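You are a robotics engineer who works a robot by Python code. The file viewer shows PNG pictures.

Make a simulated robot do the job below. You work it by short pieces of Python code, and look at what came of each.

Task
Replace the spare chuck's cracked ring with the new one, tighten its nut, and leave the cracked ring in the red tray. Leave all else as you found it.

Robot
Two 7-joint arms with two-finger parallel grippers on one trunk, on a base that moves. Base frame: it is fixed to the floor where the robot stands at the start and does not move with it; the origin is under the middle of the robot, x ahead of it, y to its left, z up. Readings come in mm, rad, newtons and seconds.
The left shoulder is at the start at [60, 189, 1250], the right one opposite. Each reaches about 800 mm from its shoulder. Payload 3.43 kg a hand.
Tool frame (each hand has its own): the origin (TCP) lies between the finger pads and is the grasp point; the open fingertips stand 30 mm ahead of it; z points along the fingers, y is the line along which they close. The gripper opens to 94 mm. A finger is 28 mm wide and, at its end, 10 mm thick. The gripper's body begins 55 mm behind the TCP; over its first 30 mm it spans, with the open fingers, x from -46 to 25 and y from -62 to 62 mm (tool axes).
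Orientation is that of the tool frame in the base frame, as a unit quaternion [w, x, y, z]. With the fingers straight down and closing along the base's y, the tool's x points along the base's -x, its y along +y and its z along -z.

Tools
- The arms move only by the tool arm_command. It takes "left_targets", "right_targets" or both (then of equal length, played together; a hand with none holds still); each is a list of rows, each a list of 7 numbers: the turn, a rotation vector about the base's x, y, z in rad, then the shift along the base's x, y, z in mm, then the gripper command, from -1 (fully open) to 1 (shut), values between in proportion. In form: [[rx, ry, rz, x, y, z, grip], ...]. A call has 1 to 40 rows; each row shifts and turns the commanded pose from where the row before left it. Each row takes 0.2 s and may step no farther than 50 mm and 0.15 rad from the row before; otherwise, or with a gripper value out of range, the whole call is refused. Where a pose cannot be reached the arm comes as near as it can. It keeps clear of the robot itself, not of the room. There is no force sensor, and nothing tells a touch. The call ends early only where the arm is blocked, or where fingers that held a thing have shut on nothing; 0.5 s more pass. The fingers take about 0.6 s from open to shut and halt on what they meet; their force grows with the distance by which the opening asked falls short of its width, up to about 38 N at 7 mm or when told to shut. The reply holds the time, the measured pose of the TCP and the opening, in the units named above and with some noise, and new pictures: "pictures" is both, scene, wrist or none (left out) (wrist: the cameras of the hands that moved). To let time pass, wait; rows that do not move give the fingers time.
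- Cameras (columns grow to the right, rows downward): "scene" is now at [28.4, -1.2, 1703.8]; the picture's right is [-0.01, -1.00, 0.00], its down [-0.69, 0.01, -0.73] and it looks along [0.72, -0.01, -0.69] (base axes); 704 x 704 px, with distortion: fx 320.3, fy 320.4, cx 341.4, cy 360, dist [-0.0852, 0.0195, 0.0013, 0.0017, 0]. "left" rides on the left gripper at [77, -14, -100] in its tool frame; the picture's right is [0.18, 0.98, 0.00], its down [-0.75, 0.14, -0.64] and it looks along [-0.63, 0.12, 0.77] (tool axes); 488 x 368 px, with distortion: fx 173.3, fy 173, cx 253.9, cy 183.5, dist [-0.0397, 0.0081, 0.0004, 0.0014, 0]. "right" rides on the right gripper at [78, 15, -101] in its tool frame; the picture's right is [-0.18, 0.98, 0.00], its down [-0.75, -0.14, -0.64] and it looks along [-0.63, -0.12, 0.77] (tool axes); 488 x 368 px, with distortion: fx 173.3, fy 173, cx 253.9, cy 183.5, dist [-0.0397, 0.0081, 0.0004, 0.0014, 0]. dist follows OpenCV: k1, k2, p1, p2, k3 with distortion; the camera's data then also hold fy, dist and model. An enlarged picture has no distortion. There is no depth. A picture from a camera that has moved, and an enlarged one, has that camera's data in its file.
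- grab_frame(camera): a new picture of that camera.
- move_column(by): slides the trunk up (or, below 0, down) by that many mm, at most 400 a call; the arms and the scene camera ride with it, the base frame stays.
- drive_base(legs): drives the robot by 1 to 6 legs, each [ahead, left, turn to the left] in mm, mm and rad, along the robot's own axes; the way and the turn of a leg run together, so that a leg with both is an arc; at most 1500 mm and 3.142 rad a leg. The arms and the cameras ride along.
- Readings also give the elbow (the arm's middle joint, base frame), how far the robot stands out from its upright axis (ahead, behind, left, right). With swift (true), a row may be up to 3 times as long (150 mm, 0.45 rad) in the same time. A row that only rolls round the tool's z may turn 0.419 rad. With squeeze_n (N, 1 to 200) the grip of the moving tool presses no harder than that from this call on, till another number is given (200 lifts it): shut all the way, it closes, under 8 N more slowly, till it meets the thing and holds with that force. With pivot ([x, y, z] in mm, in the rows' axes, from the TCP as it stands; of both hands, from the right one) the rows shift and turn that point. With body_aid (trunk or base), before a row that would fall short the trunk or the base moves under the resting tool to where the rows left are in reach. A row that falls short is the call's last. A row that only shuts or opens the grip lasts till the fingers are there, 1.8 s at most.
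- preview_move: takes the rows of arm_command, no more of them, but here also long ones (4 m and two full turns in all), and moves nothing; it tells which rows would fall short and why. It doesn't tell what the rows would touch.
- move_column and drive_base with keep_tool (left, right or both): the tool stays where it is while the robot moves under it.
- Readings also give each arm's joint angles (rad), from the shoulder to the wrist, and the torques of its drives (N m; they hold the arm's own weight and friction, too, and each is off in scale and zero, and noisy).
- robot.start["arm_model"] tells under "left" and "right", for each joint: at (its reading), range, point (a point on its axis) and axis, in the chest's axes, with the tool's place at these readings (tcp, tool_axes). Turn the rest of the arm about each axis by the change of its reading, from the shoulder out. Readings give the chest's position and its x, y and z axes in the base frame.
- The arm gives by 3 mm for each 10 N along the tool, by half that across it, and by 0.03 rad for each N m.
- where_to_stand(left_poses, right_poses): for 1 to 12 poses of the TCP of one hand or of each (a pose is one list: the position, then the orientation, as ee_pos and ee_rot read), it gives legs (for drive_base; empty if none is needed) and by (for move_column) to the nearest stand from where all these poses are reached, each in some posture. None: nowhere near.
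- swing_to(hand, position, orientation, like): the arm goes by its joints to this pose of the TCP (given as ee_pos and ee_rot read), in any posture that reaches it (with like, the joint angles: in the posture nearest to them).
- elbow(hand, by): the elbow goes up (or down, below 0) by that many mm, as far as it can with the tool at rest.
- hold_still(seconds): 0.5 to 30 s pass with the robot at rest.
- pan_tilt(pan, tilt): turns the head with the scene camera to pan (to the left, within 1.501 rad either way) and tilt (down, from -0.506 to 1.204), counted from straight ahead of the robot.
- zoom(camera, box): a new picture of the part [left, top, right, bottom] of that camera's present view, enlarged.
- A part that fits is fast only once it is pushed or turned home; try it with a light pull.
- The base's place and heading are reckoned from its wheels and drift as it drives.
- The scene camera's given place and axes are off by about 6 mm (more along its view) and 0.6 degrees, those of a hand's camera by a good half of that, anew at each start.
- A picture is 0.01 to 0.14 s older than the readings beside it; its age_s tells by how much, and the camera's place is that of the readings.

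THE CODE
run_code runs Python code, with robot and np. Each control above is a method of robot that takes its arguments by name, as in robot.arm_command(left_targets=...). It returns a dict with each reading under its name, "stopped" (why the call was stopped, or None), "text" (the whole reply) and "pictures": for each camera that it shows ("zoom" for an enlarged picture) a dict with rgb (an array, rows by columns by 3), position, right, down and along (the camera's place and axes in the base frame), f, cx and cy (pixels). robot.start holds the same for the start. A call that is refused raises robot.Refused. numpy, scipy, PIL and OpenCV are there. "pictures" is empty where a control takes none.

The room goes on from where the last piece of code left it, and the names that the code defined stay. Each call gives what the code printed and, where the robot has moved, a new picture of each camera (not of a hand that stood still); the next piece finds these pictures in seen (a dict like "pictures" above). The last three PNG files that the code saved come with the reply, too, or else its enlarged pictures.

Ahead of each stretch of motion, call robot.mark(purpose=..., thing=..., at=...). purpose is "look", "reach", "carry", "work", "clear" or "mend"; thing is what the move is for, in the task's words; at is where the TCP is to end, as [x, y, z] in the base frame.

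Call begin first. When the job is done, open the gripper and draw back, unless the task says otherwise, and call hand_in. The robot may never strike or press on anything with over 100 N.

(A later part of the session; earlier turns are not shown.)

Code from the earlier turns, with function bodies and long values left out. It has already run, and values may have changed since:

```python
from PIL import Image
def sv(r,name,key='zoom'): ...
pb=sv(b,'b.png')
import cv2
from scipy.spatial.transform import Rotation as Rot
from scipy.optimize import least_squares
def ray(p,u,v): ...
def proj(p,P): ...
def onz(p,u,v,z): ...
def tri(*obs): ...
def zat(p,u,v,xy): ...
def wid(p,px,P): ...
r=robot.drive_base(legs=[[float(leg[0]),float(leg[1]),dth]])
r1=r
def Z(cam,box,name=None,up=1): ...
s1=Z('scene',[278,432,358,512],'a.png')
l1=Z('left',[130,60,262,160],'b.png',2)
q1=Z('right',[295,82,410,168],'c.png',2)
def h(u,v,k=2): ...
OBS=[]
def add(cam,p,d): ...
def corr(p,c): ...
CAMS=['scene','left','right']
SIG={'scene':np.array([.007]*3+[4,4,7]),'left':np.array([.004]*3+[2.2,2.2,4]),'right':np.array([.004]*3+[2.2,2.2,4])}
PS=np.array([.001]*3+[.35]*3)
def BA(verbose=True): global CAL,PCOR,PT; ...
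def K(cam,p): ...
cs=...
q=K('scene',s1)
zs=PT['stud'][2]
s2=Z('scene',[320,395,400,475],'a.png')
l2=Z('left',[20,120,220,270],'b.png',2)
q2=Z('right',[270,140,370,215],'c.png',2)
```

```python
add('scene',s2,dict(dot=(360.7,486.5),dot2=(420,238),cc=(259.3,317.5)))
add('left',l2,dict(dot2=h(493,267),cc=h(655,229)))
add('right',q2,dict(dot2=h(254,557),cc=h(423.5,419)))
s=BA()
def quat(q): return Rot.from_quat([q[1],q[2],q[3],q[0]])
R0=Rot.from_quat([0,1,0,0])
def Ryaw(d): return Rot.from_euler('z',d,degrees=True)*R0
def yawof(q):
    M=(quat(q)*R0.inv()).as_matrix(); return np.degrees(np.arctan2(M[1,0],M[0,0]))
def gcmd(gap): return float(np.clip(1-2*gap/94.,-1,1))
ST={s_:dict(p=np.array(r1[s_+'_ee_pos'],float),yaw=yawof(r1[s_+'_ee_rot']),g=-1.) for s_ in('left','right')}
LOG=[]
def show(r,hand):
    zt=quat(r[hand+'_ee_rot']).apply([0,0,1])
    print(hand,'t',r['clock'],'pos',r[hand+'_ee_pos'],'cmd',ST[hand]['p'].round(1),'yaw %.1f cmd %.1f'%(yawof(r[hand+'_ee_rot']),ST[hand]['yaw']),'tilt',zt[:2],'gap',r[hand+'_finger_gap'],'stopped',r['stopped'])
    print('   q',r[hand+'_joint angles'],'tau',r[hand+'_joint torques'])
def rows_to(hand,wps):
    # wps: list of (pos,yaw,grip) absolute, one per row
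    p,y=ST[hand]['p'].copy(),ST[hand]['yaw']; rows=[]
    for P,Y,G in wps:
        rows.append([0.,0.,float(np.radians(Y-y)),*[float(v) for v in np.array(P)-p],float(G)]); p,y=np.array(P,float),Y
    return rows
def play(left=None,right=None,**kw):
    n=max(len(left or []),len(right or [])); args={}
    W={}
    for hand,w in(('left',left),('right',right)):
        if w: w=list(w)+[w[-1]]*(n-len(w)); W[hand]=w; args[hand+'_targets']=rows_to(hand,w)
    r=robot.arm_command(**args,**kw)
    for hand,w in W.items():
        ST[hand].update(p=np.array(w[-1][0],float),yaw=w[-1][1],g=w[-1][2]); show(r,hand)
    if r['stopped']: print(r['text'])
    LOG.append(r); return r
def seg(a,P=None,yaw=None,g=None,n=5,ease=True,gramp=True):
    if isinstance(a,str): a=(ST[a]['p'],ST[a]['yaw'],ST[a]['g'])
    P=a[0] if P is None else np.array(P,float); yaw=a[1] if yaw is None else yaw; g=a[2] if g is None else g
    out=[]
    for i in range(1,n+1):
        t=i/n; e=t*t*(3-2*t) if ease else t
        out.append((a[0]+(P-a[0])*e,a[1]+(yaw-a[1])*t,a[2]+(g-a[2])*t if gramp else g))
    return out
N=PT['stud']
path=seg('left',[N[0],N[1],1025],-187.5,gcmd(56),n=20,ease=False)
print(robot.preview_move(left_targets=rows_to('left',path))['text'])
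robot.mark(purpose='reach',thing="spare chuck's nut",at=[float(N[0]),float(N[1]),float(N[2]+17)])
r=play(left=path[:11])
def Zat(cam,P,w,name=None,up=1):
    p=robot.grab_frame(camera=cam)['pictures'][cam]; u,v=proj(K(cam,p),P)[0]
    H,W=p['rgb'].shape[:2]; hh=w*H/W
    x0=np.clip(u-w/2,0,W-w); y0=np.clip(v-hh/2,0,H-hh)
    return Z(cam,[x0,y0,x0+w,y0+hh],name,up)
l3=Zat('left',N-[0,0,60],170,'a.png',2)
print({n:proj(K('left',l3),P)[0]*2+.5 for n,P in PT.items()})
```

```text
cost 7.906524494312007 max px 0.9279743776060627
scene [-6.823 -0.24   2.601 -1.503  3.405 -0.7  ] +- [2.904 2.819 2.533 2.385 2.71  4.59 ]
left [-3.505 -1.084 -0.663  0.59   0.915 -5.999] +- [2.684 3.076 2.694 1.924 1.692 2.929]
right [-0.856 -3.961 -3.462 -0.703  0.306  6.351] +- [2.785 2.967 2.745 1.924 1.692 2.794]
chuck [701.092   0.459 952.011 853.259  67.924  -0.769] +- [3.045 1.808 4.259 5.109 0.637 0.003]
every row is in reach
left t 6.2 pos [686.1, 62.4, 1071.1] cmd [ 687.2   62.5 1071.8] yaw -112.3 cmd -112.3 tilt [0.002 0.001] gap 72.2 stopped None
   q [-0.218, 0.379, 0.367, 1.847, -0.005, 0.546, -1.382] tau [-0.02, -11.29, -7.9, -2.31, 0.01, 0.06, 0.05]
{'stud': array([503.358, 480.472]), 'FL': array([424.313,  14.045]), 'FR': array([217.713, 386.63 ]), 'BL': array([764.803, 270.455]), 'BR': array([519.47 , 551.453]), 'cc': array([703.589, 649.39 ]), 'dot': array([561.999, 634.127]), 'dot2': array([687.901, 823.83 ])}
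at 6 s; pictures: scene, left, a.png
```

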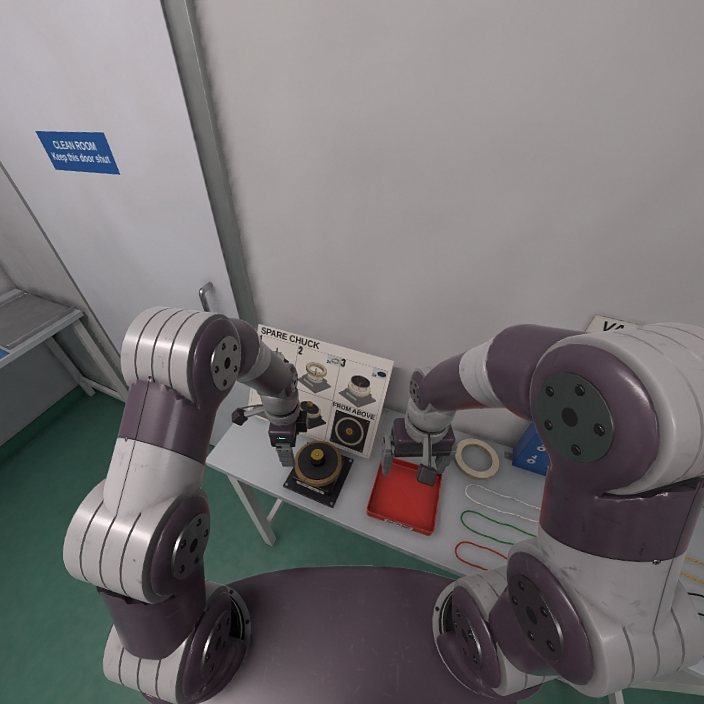

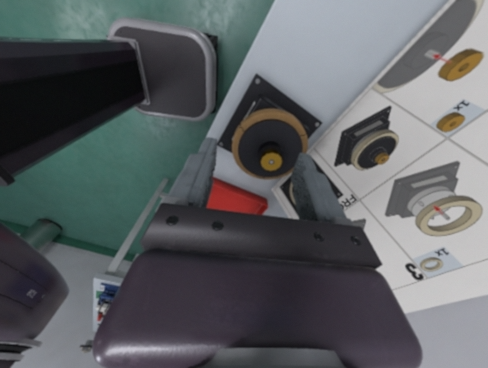

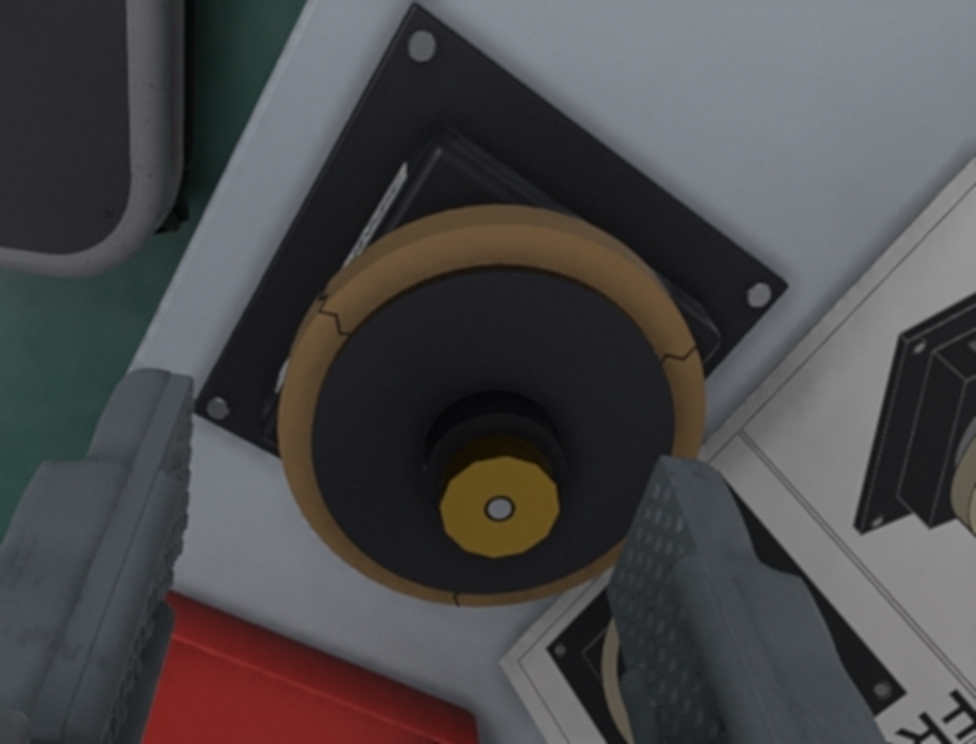

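```python
add('left',l3,dict(stud=h(499.5,508.5),FL=h(421.5,46.5),FR=h(217.5,408),BL=h(759.5,295),dot=h(560.5,650.5),dot2=h(883,690)))
s=BA()
N=PT['stud']
if s.cost<60:
    r=play(left=seg('left',[N[0],N[1],N[2]+55],-187.5,gcmd(56),n=9,ease=False))
    l4=Zat('left',N-[0,0,60],220,'a.png',2)
    l5=Zat('left',N,100,'b.png',2)
    print({n:proj(K('left',l4),P)[0]*2+.5 for n,P in PT.items()})
```

```text
cost 5658.894108928881 max px 41.782004903652194
scene [ 25.449 -18.081 -12.593   8.557  28.8   -14.702] +- [2.673 2.664 2.536 2.175 2.445 4.08 ]
left [ 12.29   18.047  -0.416 -10.314   2.849  -5.195] +- [2.261 2.344 2.454 0.8   1.459 1.74 ]
right [  2.659 -18.555   9.774   2.383   0.907  -7.459] +- [2.564 2.852 2.691 1.732 1.527 1.876]
chuck [695.04    3.16  961.389 865.496  66.62   -0.756] +- [0.689 0.79  2.862 3.422 0.443 0.003]
at 6 s; pictures: none, as the robot has not moved
```

```python
OBS[:]=[o for o in OBS if not(o[1] is l3 and o[2]=='dot2')]
s=BA()
N=PT['stud']
if s.cost<60:
    r=play(left=seg('left',[N[0],N[1],N[2]+55],-187.5,gcmd(56),n=9,ease=False))
    l4=Zat('left',N-[0,0,60],220,'a.png',2)
    l5=Zat('left',N,100,'b.png',2)
    print({n:proj(K('left',l4),P)[0]*2+.5 for n,P in PT.items()})
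```

```text
cost 11.300156703194656 max px 1.045051431933075
scene [-7.312  0.426  2.437 -0.016  5.168  4.05 ] +- [2.795 2.752 2.485 2.177 2.508 3.976]
left [-3.215 -3.15  -1.233 -2.763 -0.249 -9.164] +- [2.381 2.499 2.468 0.893 1.478 1.735]
right [-0.797 -4.17  -3.406 -1.071  0.497  3.741] +- [2.71  2.867 2.643 1.742 1.544 1.88 ]
chuck [695.597  -0.739 958.731 861.466  66.87   -0.77 ] +- [0.702 0.812 2.858 3.423 0.443 0.003]
left t 8.6 pos [694.3, -1.9, 1014.3] cmd [ 695.6   -0.7 1013.7] yaw 172.4 cmd -187.5 tilt [0.    0.004] gap 54.8 stopped None
   q [-0.337, 0.613, 0.375, 1.635, -0.009, 0.52, -2.574] tau [-0.32, -14.1, -8.07, -2.16, -0.01, -0.1, 0.11]
{'stud': array([491.559, 474.106]), 'FL': array([209.337, 330.845]), 'FR': array([477.132, 572.125]), 'BL': array([506.138, -34.624]), 'BR': array([763.529, 352.536]), 'cc': array([988.493, 169.92 ]), 'dot': array([899.653, 332.467]), 'dot2': array([1277.154,  296.932])}
at 9 s; pictures: scene, left, a.png, b.png
```

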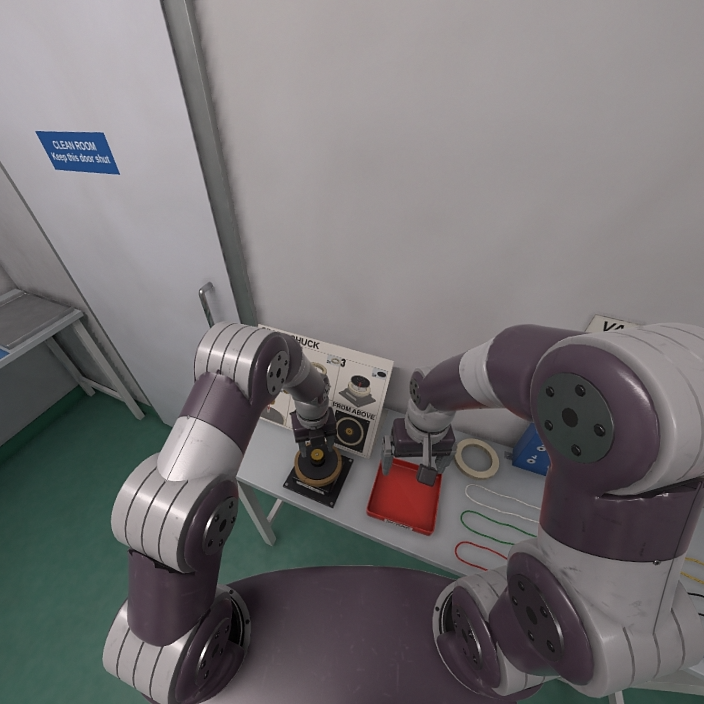

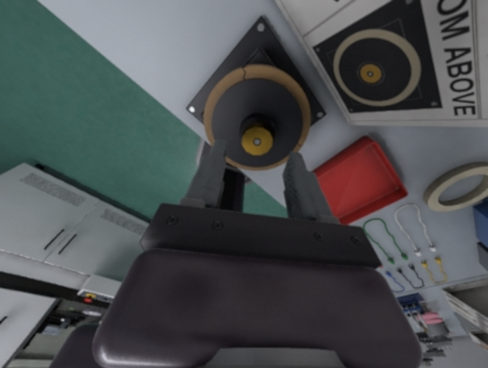

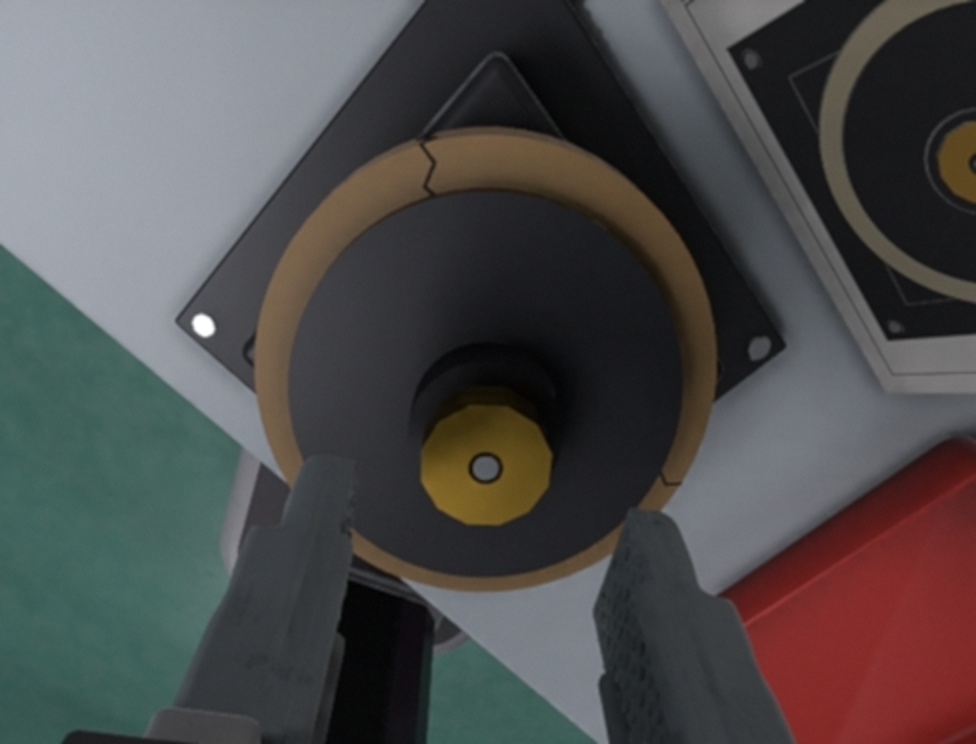

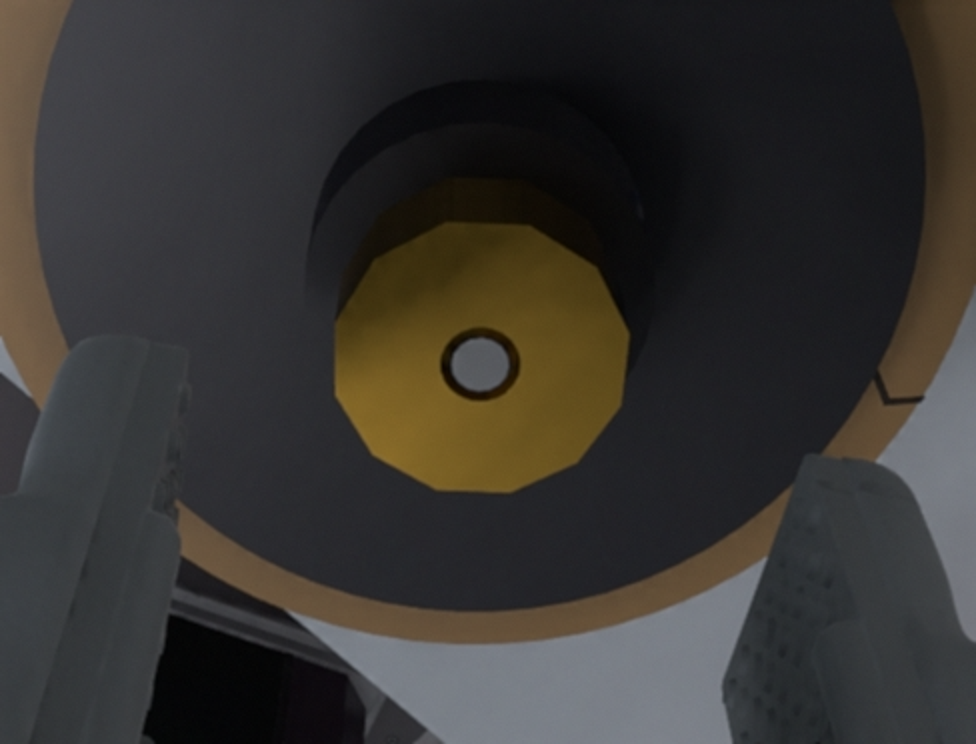

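```python
add('left',l4,dict(stud=h(485.5,468),FL=h(204,325),BR=h(759.5,349),dot=h(895,328),dot3=h(752,59)))
add('left',l5,dict(stud=h(480.5,365)))
add('scene',s1,dict(dot3=(475,69.5)))
s=BA(); N=PT['stud']
rr=[robot.grab_frame(camera='left') for i in range(4)]
for x in rr: print(x.keys(), x['pictures']['left']['position'])
def totool(r,hand,P): return quat(r[hand+'_ee_rot']).inv().apply(np.array(P)-r[hand+'_ee_pos'])
def toolray(r,hand,p,u,v):
    o,d=ray(p,u,v); Rr=quat(r[hand+'_ee_rot']).inv(); return Rr.apply(o-r[hand+'_ee_pos']),Rr.apply(d)
for p in (l5,K('left',l5)):
  for uv in [h(188,350),h(805,455)]:
    o,d=toolray(r,'left',p,*uv); print(o,o+d*(30-o[2])/d[2])
s3=Zat('scene',N+[0,0,15],60,'a.png')
q3=Zat('right',N+[0,0,15],100,'b.png',2)
l6=Z('left',[240,0,460,166],'c.png',2)
```

```text
cost 14.277710072041133 max px 1.0395607943742107
scene [-7.152 -0.081  1.977 -0.13   4.709  3.018] +- [2.686 2.681 2.437 2.097 2.423 3.49 ]
left [-3.353 -1.787 -2.468 -2.08  -0.465 -9.148] +- [2.117 2.202 2.218 0.641 1.46  1.681]
right [-0.935 -3.906 -3.721 -1.028  0.638  3.974] +- [2.663 2.753 2.579 1.451 1.528 1.857]
chuck [696.528  -0.474 957.884 860.342  67.049  -0.769] +- [0.409 0.452 2.352 2.693 0.331 0.003]
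dict_keys(['stopped', 'text', 'taken', 'pictures']) [ 772.1    3.8 1115.2]
dict_keys(['stopped', 'text', 'taken', 'pictures']) [ 772.1    3.8 1115.2]
dict_keys(['stopped', 'text', 'taken', 'pictures']) [ 772.1    3.8 1115.2]
dict_keys(['stopped', 'text', 'taken', 'pictures']) [ 772.1    3.8 1115.2]
[  76.345  -16.298 -100.856] [  9.995 -26.467  30.   ]
[  76.345  -16.298 -100.856] [10.002 27.822 30.   ]
[  82.082  -19.478 -107.58 ] [ 11.635 -30.45   30.   ]
[  82.082  -19.478 -107.58 ] [11.752 26.708 30.   ]
at 9 s; pictures: a.png, b.png, c.png
```

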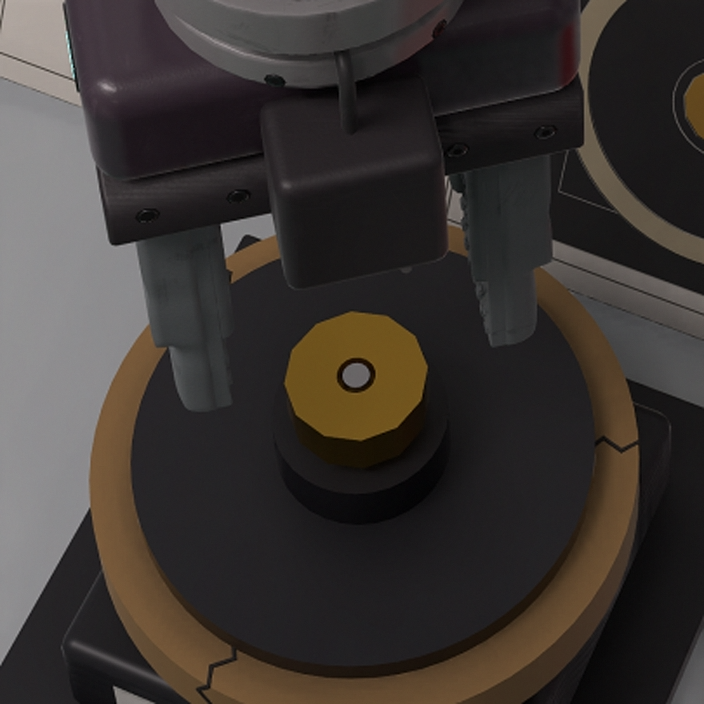

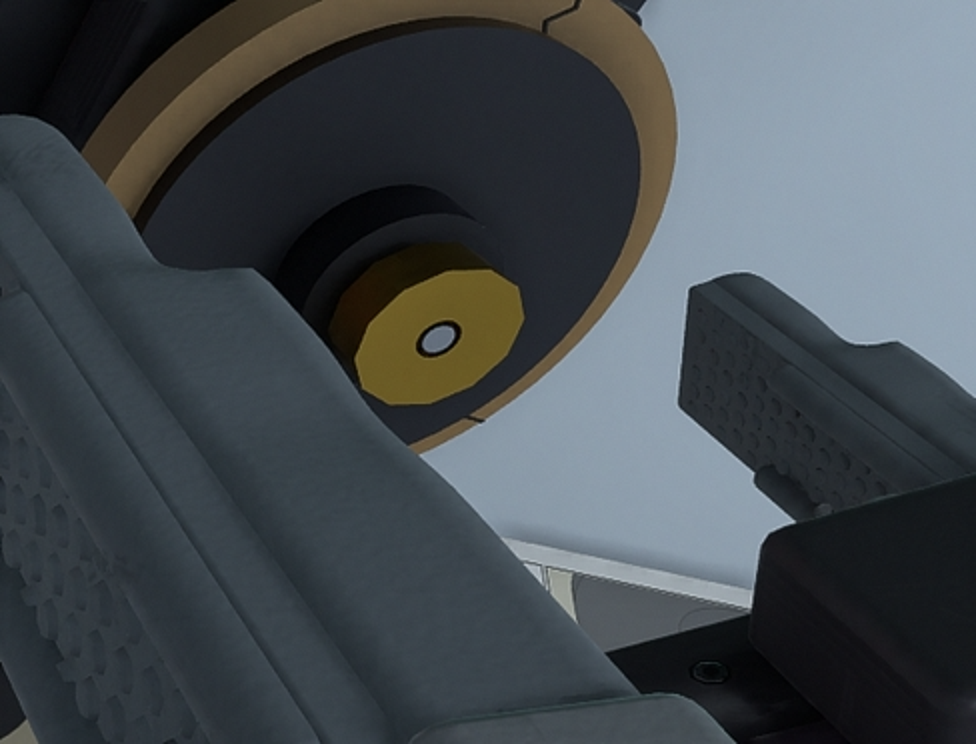

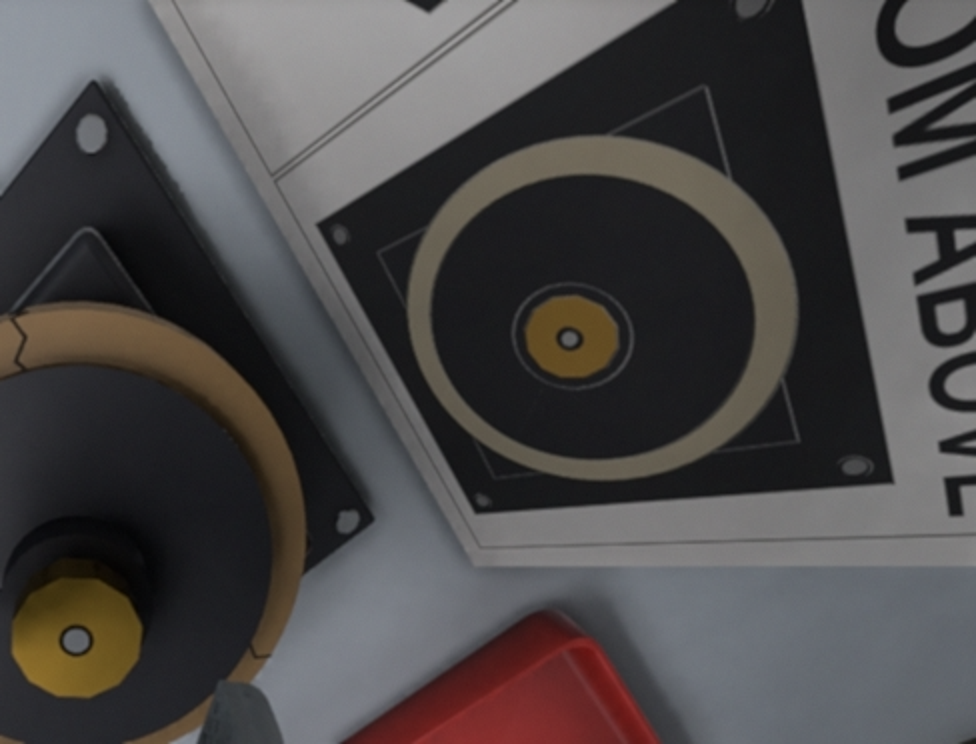

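```python
add('left',l6,dict(BL=h(91.5,134),cc=h(570,339),dot2=h(855,466.5)))
TIP=[] # cam,pic,reading,hand,sx,sy,u,v
r4=r
TIP+=[('left',l5,r4,'left',1,-1,*h(188,350)),('left',l5,r4,'left',1,1,*h(805,455)),('left',l5,r4,'left',-1,1,*h(724,683)),
      ('right',q3,r4,'left',-1,-1,*h(689,289)),('right',q3,r4,'left',1,-1,*h(679,405)),
      ('scene',s3,r4,'left',-1,-1,231,406),('scene',s3,r4,'left',-1,1,489,346),
      ('right',q1,r1,'right',1,1,*h(154,425)),('right',q1,r1,'right',-1,1,*h(147,672))]
add('scene',s3,dict(stud=(356,375))); add('right',q3,dict(stud=h(438,338.5)))
def corr(p,c):
    M=np.stack([p['right'],p['down'],p['along']],1); U,_,Vt=np.linalg.svd(M); M=U@Vt
    q=dict(p); q['position']=np.array(p['position'])+M@c[3:6]
    M2=M@Rot.from_rotvec(c[:3]).as_matrix(); q['right'],q['down'],q['along']=M2.T
    if len(c)>6:
        q['f']=p['f']*(1+c[6]); q['fy']=p.get('fy',p['f'])*(1+c[6])
    return q
def BA(verbose=True,fs=0.006):
    global CAL,PT,TP
    free=sorted({o[2] for o in OBS}-{'stud','FL','FR','BL','BR'})
    pics=[]; key=lambda o:(o[0],tuple(np.round(o[1]['position'],2)))
    for o in OBS+TIP:
        if key(o) not in pics: pics.append(key(o))
    def pts(x):
        cx,cy,zs,zb,a,t=x[21:27]; f=np.array([np.cos(t),np.sin(t),0]); l=np.array([-np.sin(t),np.cos(t),0]); c=np.array([cx,cy,zb])
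        D=dict(stud=np.array([cx,cy,zs]),FL=c-a*f+a*l,FR=c-a*f-a*l,BL=c+a*f+a*l,BR=c+a*f-a*l)
        for i,n in enumerate(free): D[n]=x[30+3*i:33+3*i]
        return D
    n0=30+3*len(free)
    idx={id(o):(CAMS.index(o[0]),pics.index(key(o))) for o in OBS+TIP}
    def res(x):
        D=pts(x); out=[]; cache={}
        def cam(o):
            if id(o[1]) not in cache:
                i,j=idx[id(o)]; cache[id(o[1])]=corr(o[1],x[7*i:7*i+7]+np.r_[x[n0+6*j:n0+6*j+6],0])
            return cache[id(o[1])]
        for o in OBS: out+=list((proj(cam(o),D[o[2]])[0]-[o[3],o[4]])/0.6)
        for o in TIP:
            rd,hd=o[2],o[3]
            P=np.array(rd[hd+'_ee_pos'])+quat(rd[hd+'_ee_rot']).apply([o[4]*x[27],o[5]*(rd[hd+'_finger_gap']/2+x[28]),30+x[29]])
            q=cam(o); dist=np.linalg.norm(P-q['position'])
            out+=list((proj(q,P)[0]-[o[6],o[7]])*dist/q['f']/0.6)
        for i,c in enumerate(CAMS): out+=list(x[7*i:7*i+7]/np.r_[SIG[c],fs])
        out+=[(x[27]-11)/3,x[28]/.6,x[29]/.7]
        out+=list(x[n0:]/np.tile(PS,len(pics)))
        return np.array(out)
    x0=np.r_[np.zeros(21),697,0,957,860,67,-.769,10,0,0]
    for n in free: x0=np.r_[x0,tri(*[(o[1],o[3],o[4]) for o in OBS if o[2]==n])[0]]
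    x0=np.r_[x0,np.zeros(6*len(pics))]
    s=least_squares(res,x0,x_scale='jac'); x=s.x
    sd=np.sqrt(np.diag(np.linalg.inv(s.jac.T@s.jac)))
    CAL={c:x[7*i:7*i+7] for i,c in enumerate(CAMS)}; PT=pts(x); TP=x[27:30]
    if verbose:
        sc=np.array([1e3,1e3,1e3,1,1,1,1e3])
        print('cost',s.cost,'max px',np.abs(s.fun[:2*len(OBS)]).max()*.6,'tip mm',np.abs(s.fun[2*len(OBS):2*len(OBS+TIP)]).max()*.6)
        for i,c in enumerate(CAMS): print(c,CAL[c]*sc,'+-',sd[7*i:7*i+7]*sc)
        print('chuck',x[21:30],'+-',sd[21:30])
    return s
s=BA(); N=PT['stud']
def circ(c,rad,z,n=200):
    a=np.linspace(0,2*np.pi,n); return np.stack([c[0]+rad*np.cos(a),c[1]+rad*np.sin(a),np.full(n,z)],1)
def overlay(cam,p,curves,name,up=1):
    im=cv2.resize(p['rgb'],None,fx=up,fy=up,interpolation=cv2.INTER_CUBIC)
    im=(255*(im/255.)**.6).astype(np.uint8)
    for c in curves:
        for u,v in proj(K(cam,p),c): cv2.circle(im,(int(round((u+.5)*up-.5)),int(round((v+.5)*up-.5))),1,(0,255,0),-1)
    Image.fromarray(im).save(name)
def fitaxis(q,uvs,c):
    def f(x): return [np.linalg.norm(onz(q,*uv,x[0])[:2]-c[:2])-x[1] for uv in uvs]
    s=least_squares(f,[930,30]); return s.x.round(1),np.abs(s.fun).max().round(2)
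q=K('scene',s3); c=onz(q,356,375,N[2])
print('nut top',fitaxis(q,[(285,379),(356,311),(428,370),(358,441)],c))
print('nut bot', [ (z,np.linalg.norm(onz(q,360,468,z)[:2]-c[:2]).round(1)) for z in N[2]-np.array([10,12,14,16])])
print('boss top',fitaxis(q,[(273,415),(361,493),(449,410)],c))
print('boss bot',fitaxis(q,[(278,458),(362,524),(445,468)],c))
print('plate top',fitaxis(q,[(131,450),(365,668),(596,435),(470,250),(232,271)],c))
q=K('scene',s1); c=onz(q,351.3,193.3,N[2])
print('ring top',fitaxis(q,[(153,275),(365,75),(562,250),(350,451)],c))
print('ring bot',fitaxis(q,[(350,476),(200,410),(520,390)],c))
```

```text
cost 35.940729626833296 max px 0.7551500306637422 tip mm 0.8727909174313981
scene [-8.634  2.649  4.84  -0.01   3.869  0.313  2.27 ] +- [2.572 2.345 2.062 1.829 2.15  3.922 4.649]
left [-5.193 -5.325  0.158 -0.714 -1.678 -9.211  2.931] +- [1.647 1.748 1.863 0.473 0.637 1.07  3.21 ]
right [ -0.629 -10.807  -1.779  -0.35   -0.09    3.056   3.238] +- [1.919 2.189 1.89  0.699 0.754 1.765 4.649]
chuck [697.001  -1.905 955.782 857.709  67.336  -0.773  13.553   0.842  -0.05 ] +- [0.223 0.195 0.782 0.988 0.209 0.002 0.226 0.216 0.664]
nut top (array([955.7,  16. ]), np.float64(0.16))
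nut bot [(np.float64(945.7821729486556), np.float64(17.2)), (np.float64(943.7821729486556), np.float64(16.1)), (np.float64(941.7821729486556), np.float64(15.0)), (np.float64(939.7821729486556), np.float64(13.9))]
boss top (array([939.6,  19.9]), np.float64(0.29))
boss bot (array([925.1,  19.7]), np.float64(0.15))
plate top (array([927.5,  53.9]), np.float64(1.01))
ring top (array([919.7,  63.2]), np.float64(0.3))
ring bot (array([902.4,  62.5]), np.float64(0.46))
at 9 s; pictures: none, as the robot has not moved
```

```python
print(totool(r4,'left',N), onz(K('left',l5),*h(480.5,365),N[2]))
r=play(left=seg('left',[N[0]+.8,N[1]+.9,N[2]+19],-187.5,gcmd(48),n=4))
r5=r
l7=Zat('left',N,110,'a.png',2)
s4=Zat('scene',N+[0,0,5],60,'b.png')
q4=Zat('right',N+[0,0,5],82,'c.png',2)
print(proj(K('left',l7),N)*2+.5)
```

```text
[ 2.693 -0.117 58.518] [696.509  -1.053 955.782]
left t 9.8 pos [698.4, -1.2, 976.5] cmd [697.8  -1.  974.8] yaw 172.4 cmd -187.5 tilt [-0.    -0.002] gap 47.9 stopped None
   q [-0.333, 0.705, 0.407, 1.585, 0.003, 0.443, -2.588] tau [-0.06, -14.39, -8.0, -1.92, -0.02, 0.0, 0.07]
[[489.922 375.602]]
at 10 s; pictures: scene, left, a.png, b.png, c.png
```

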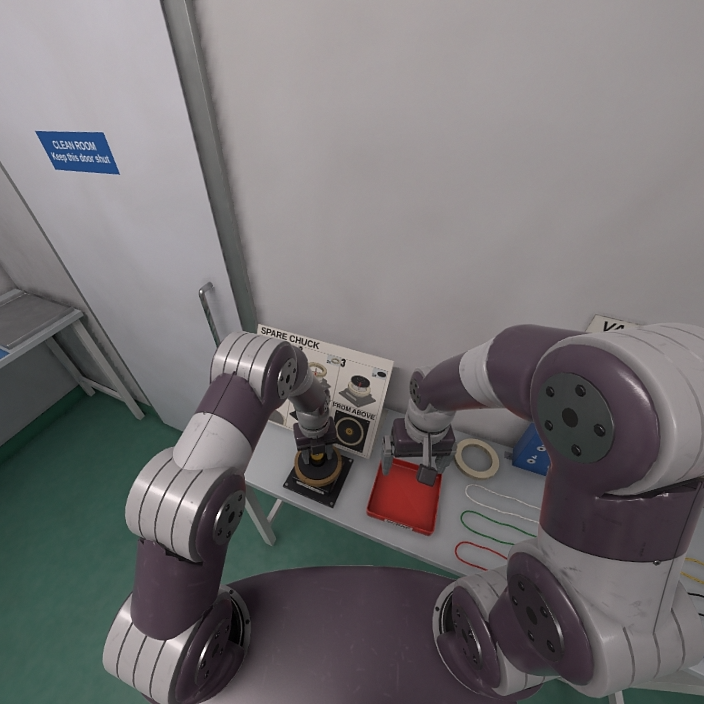

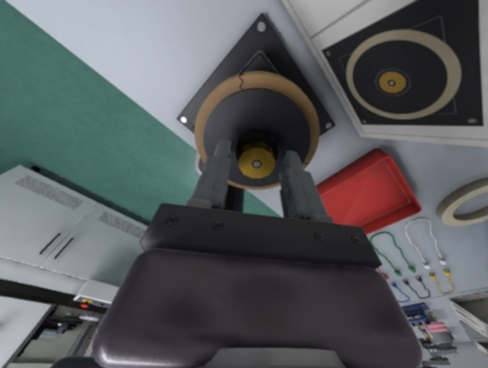

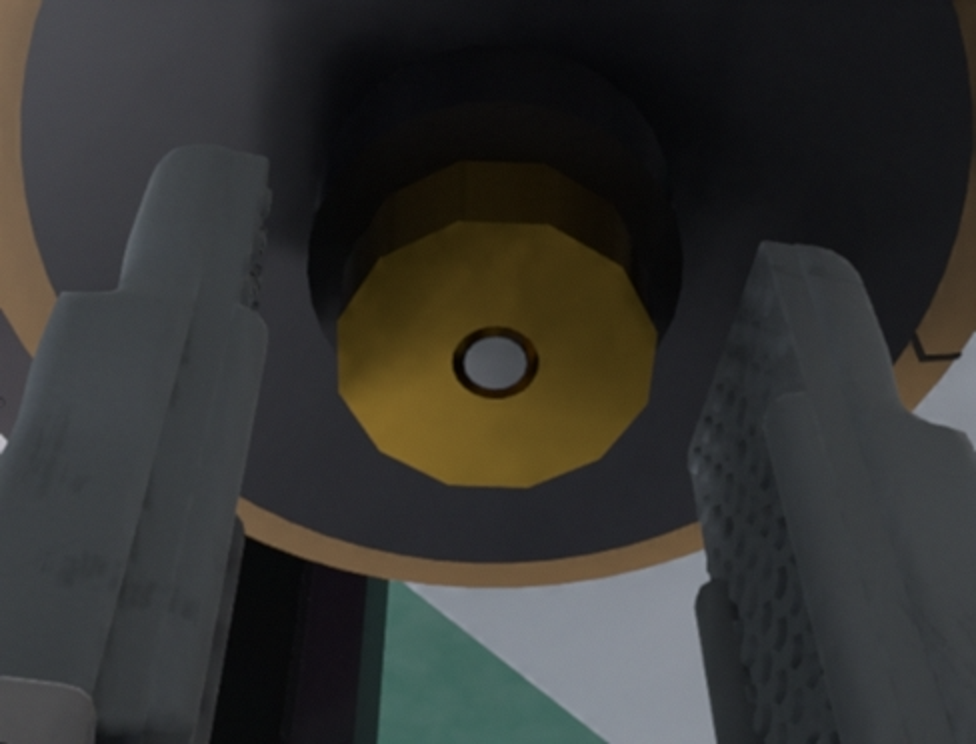

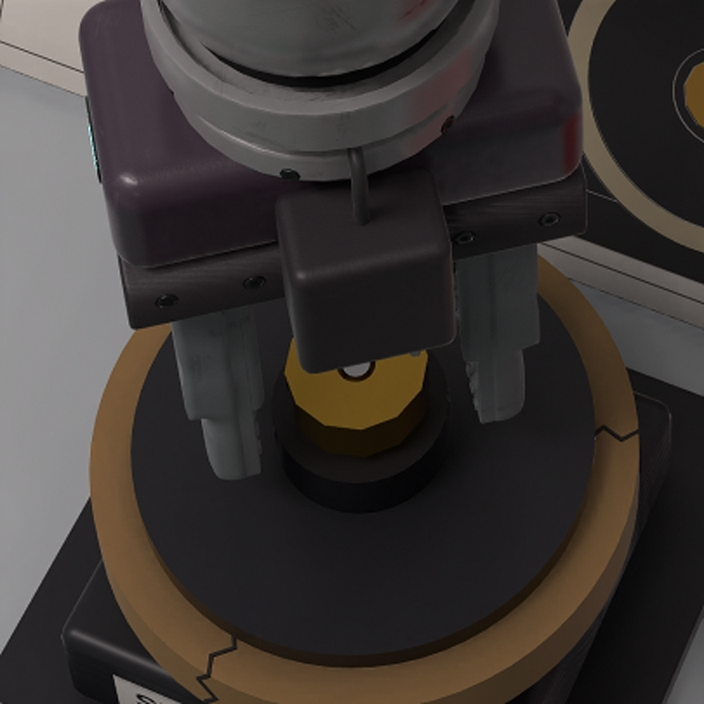

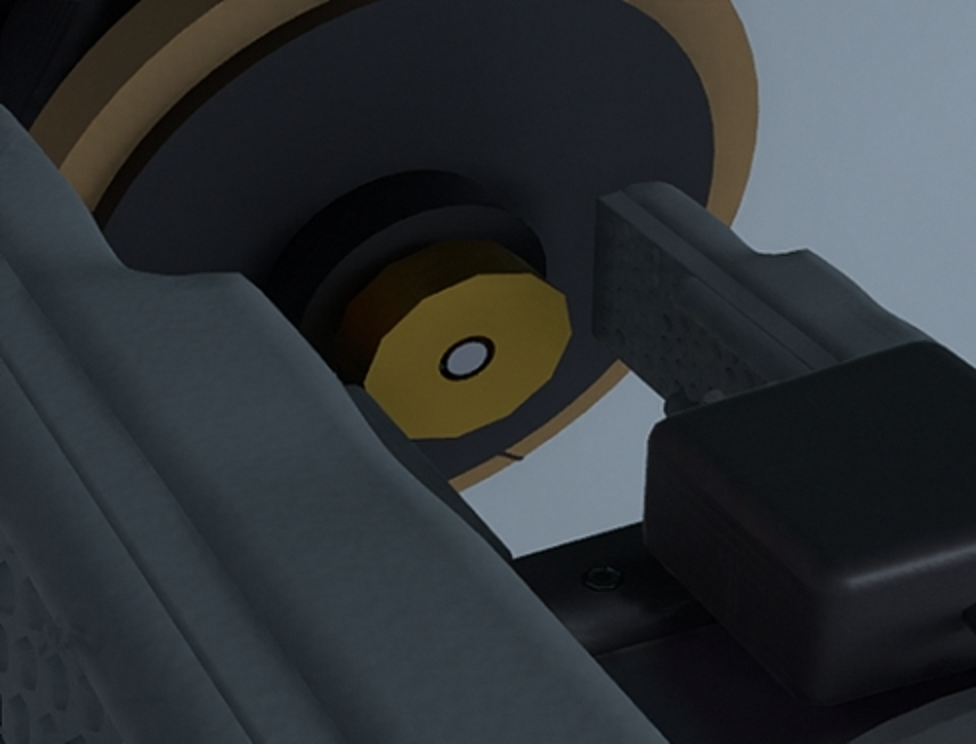

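```python
add('left',l7,dict(stud=h(495.5,363)))
TIP+=[('right',q4,r5,'left',-1,-1,*h(598,198)),('right',q4,r5,'left',1,-1,*h(594,335)),('scene',s4,r5,'left',-1,-1,260,473),('scene',s4,r5,'left',-1,1,480,421)]
s=BA(); N=PT['stud']; print(totool(r5,'left',N))
robot.mark(purpose='work',thing="spare chuck's nut (unscrew)",at=[float(N[0]),float(N[1]),975.])
w=seg('left',[N[0],N[1]+.2,973.5],None,1.,n=1,gramp=False)
w+=seg(w[-1],n=2)
w+=seg(w[-1],yaw=-157.5,n=4)
r=play(left=w)
l8=Zat('left',N,110,'a.png',2)
q5=Zat('right',N+[0,0,5],82,'c.png',2)
```

```text
cost 48.123761837689315 max px 0.7753015634908139 tip mm 0.8057212719539245
scene [-7.385  2.408  5.218 -0.088  4.028  0.136  2.273] +- [2.545 2.313 2.038 1.824 2.142 3.906 4.646]
left [-4.939 -4.896  0.426 -0.895 -1.141 -9.441  3.02 ] +- [1.612 1.722 1.844 0.419 0.606 1.06  3.198]
right [ -2.208 -10.286  -0.593  -0.305   0.047   2.872   3.375] +- [1.864 2.13  1.852 0.691 0.749 1.75  4.62 ]
chuck [697.242  -1.972 956.019 858.081  67.334  -0.773  13.599   0.888  -0.003] +- [0.21  0.183 0.767 0.955 0.203 0.002 0.198 0.191 0.663]
[-1.049  0.877 20.482]
left t 11.6 pos [697.9, -1.5, 976.4] cmd [697.2  -1.8 973.5] yaw -157.7 cmd -157.5 tilt [-0.     0.002] gap 30.7 stopped None
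   q [-0.335, 0.705, 0.41, 1.58, -0.002, 0.447, -2.061] tau [-0.52, -11.76, -7.27, -1.95, 0.03, -0.12, 0.13]
at 12 s; pictures: scene, left, a.png, c.png
```

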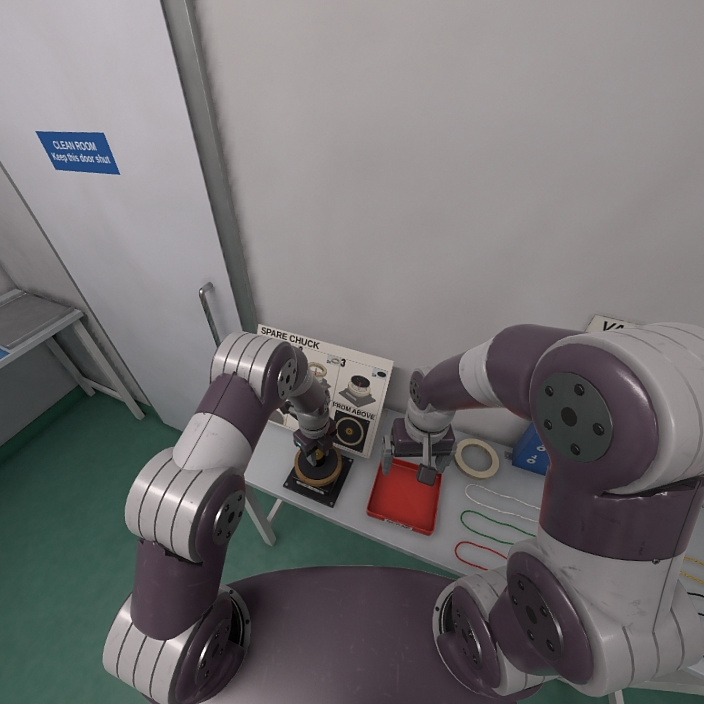

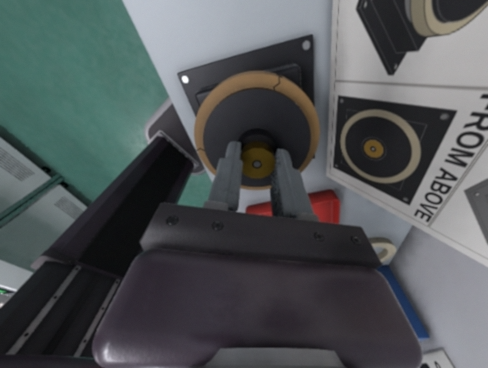

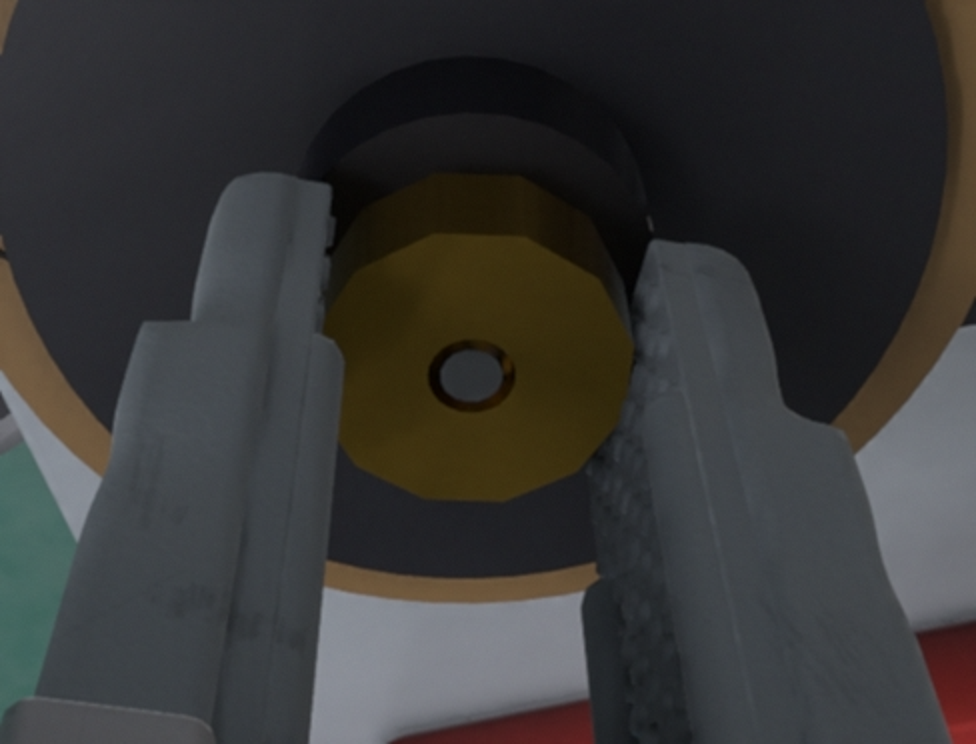

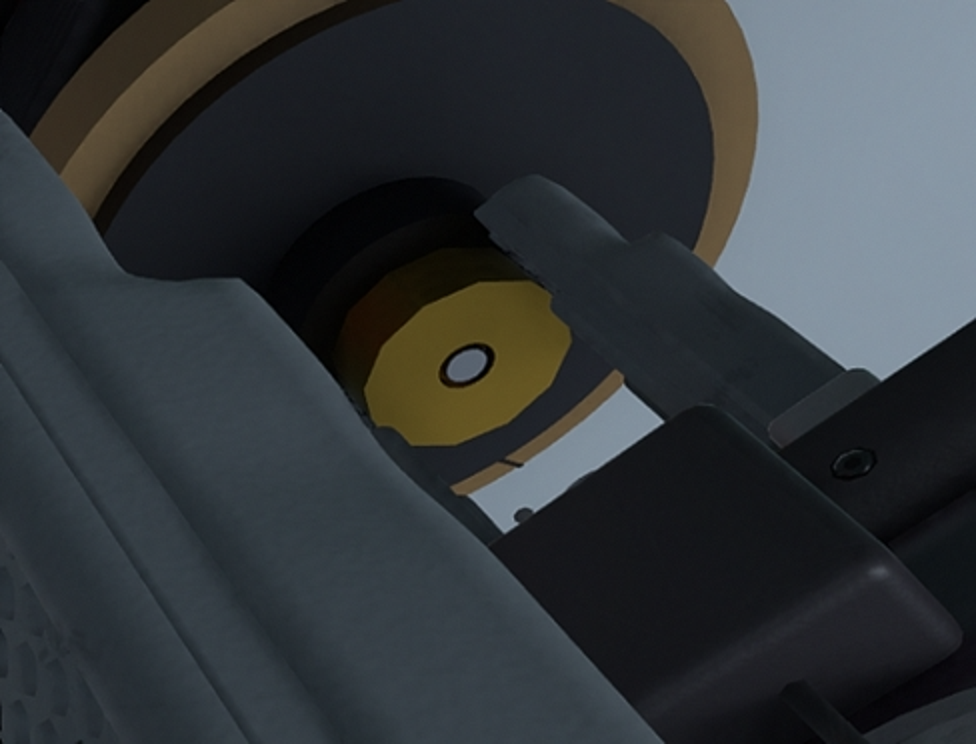

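```python
w=seg('left',[697.5,-1.7,977.0],-150,n=1)
w+=seg(w[-1],yaw=127.5,n=13)
r=play(left=w); r6=r
l9=Zat('left',N,110,'a.png',2)
l10=Zat('left',N-[0,0,70],260,'b.png',2)
q6=Zat('right',N+[0,0,5],82,'c.png',2)
```

```text
left t 14.9 pos [697.1, -0.1, 976.5] cmd [697.5  -1.7 977. ] yaw 127.8 cmd 127.5 tilt [-0.002  0.001] gap 30.4 stopped None
   q [-0.333, 0.677, 0.449, 1.562, -0.005, 0.452, 2.925] tau [-1.72, -15.51, -8.42, -1.72, 0.44, 0.21, 0.06]
at 15 s; pictures: scene, left, a.png, b.png, c.png
```

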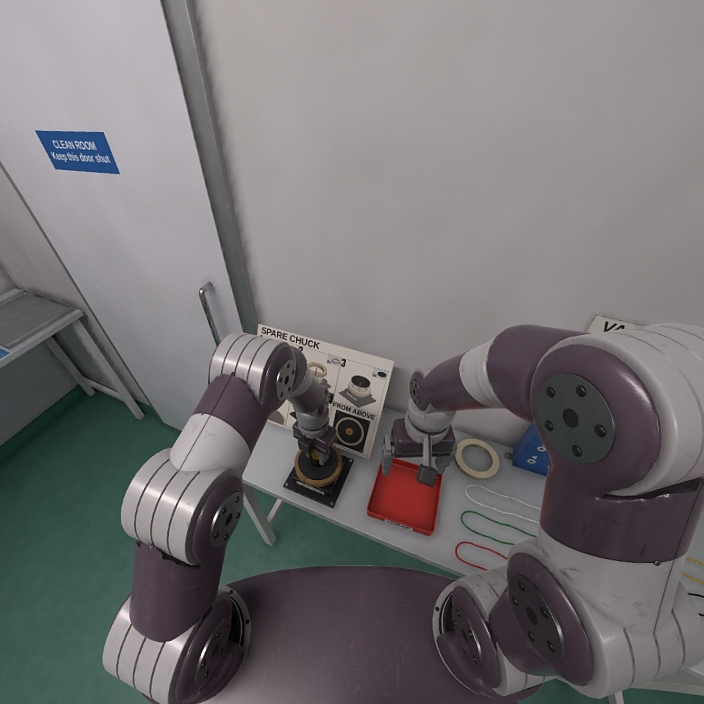

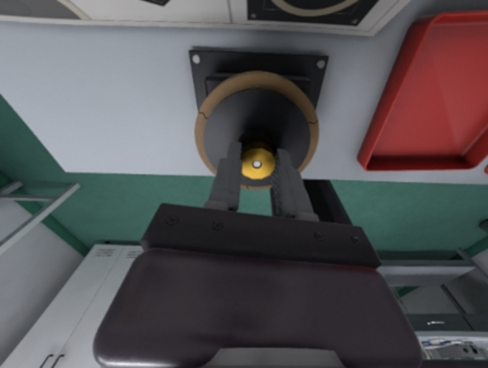

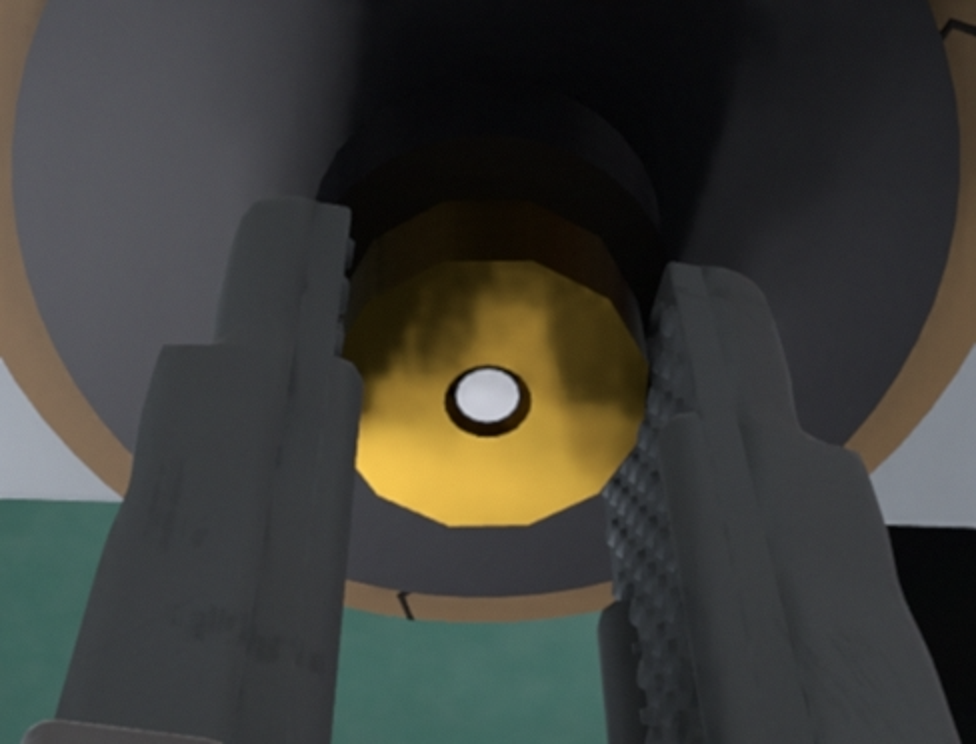

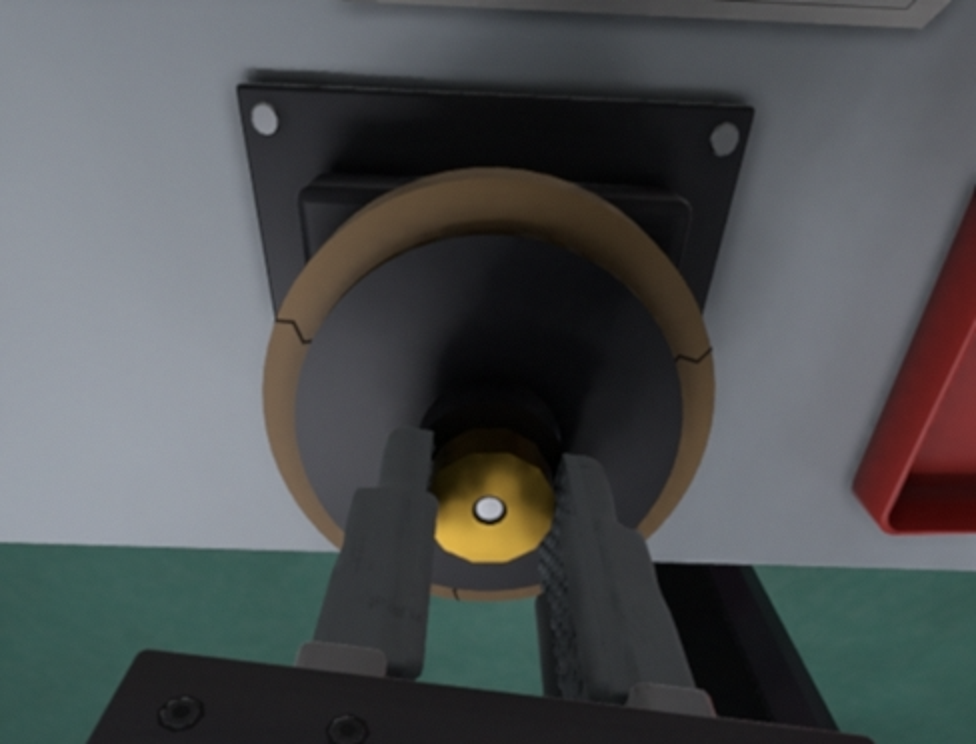

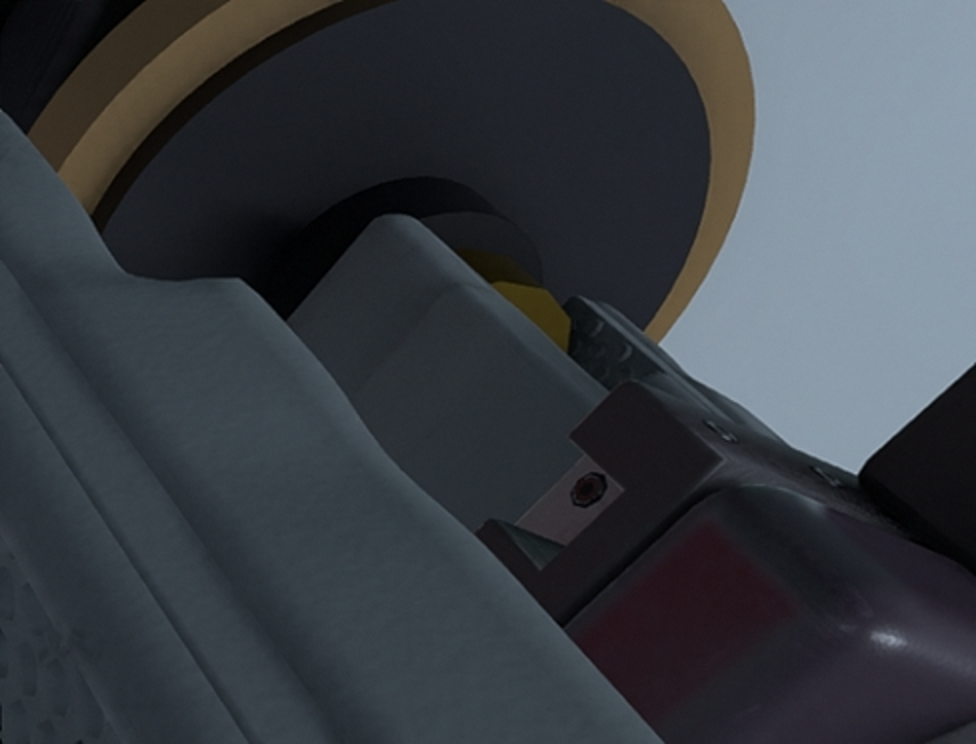

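```python
add('left',l10,dict(BL=h(264.5,119.5),BR=h(724.5,139))); add('left',l9,dict(stud=h(487.5,395.5)))
AX=np.array([697.3,-1.0])
def unscrew(zg,rise=1.15,pull=2.5):
    w=seg('left',None,None,gcmd(44),n=1)
    w+=seg(w[-1],[*AX,zg],-202.5,n=14,ease=False)
    w+=seg(w[-1],g=1.,n=1)
    w+=seg(w[-1],[*AX,zg+rise+pull],127.5,n=14,ease=False)
    return play(left=w)
try:
    r=unscrew(975.5)
    l9b=Z('left',[202,122,312,205],'a.png',2)
except robot.Refused as e: print(e)
```

```text
left t 22.1 pos [696.6, 1.5, 978.4] cmd [697.3  -1.  979.2] yaw 127.5 cmd 127.5 tilt [-0.001  0.007] gap 28.8 stopped None
   q [-0.335, 0.672, 0.454, 1.559, -0.01, 0.459, 2.925] tau [-2.0, -17.14, -10.3, -2.98, 0.21, 0.13, 0.1]
at 22 s; pictures: scene, a.png
```

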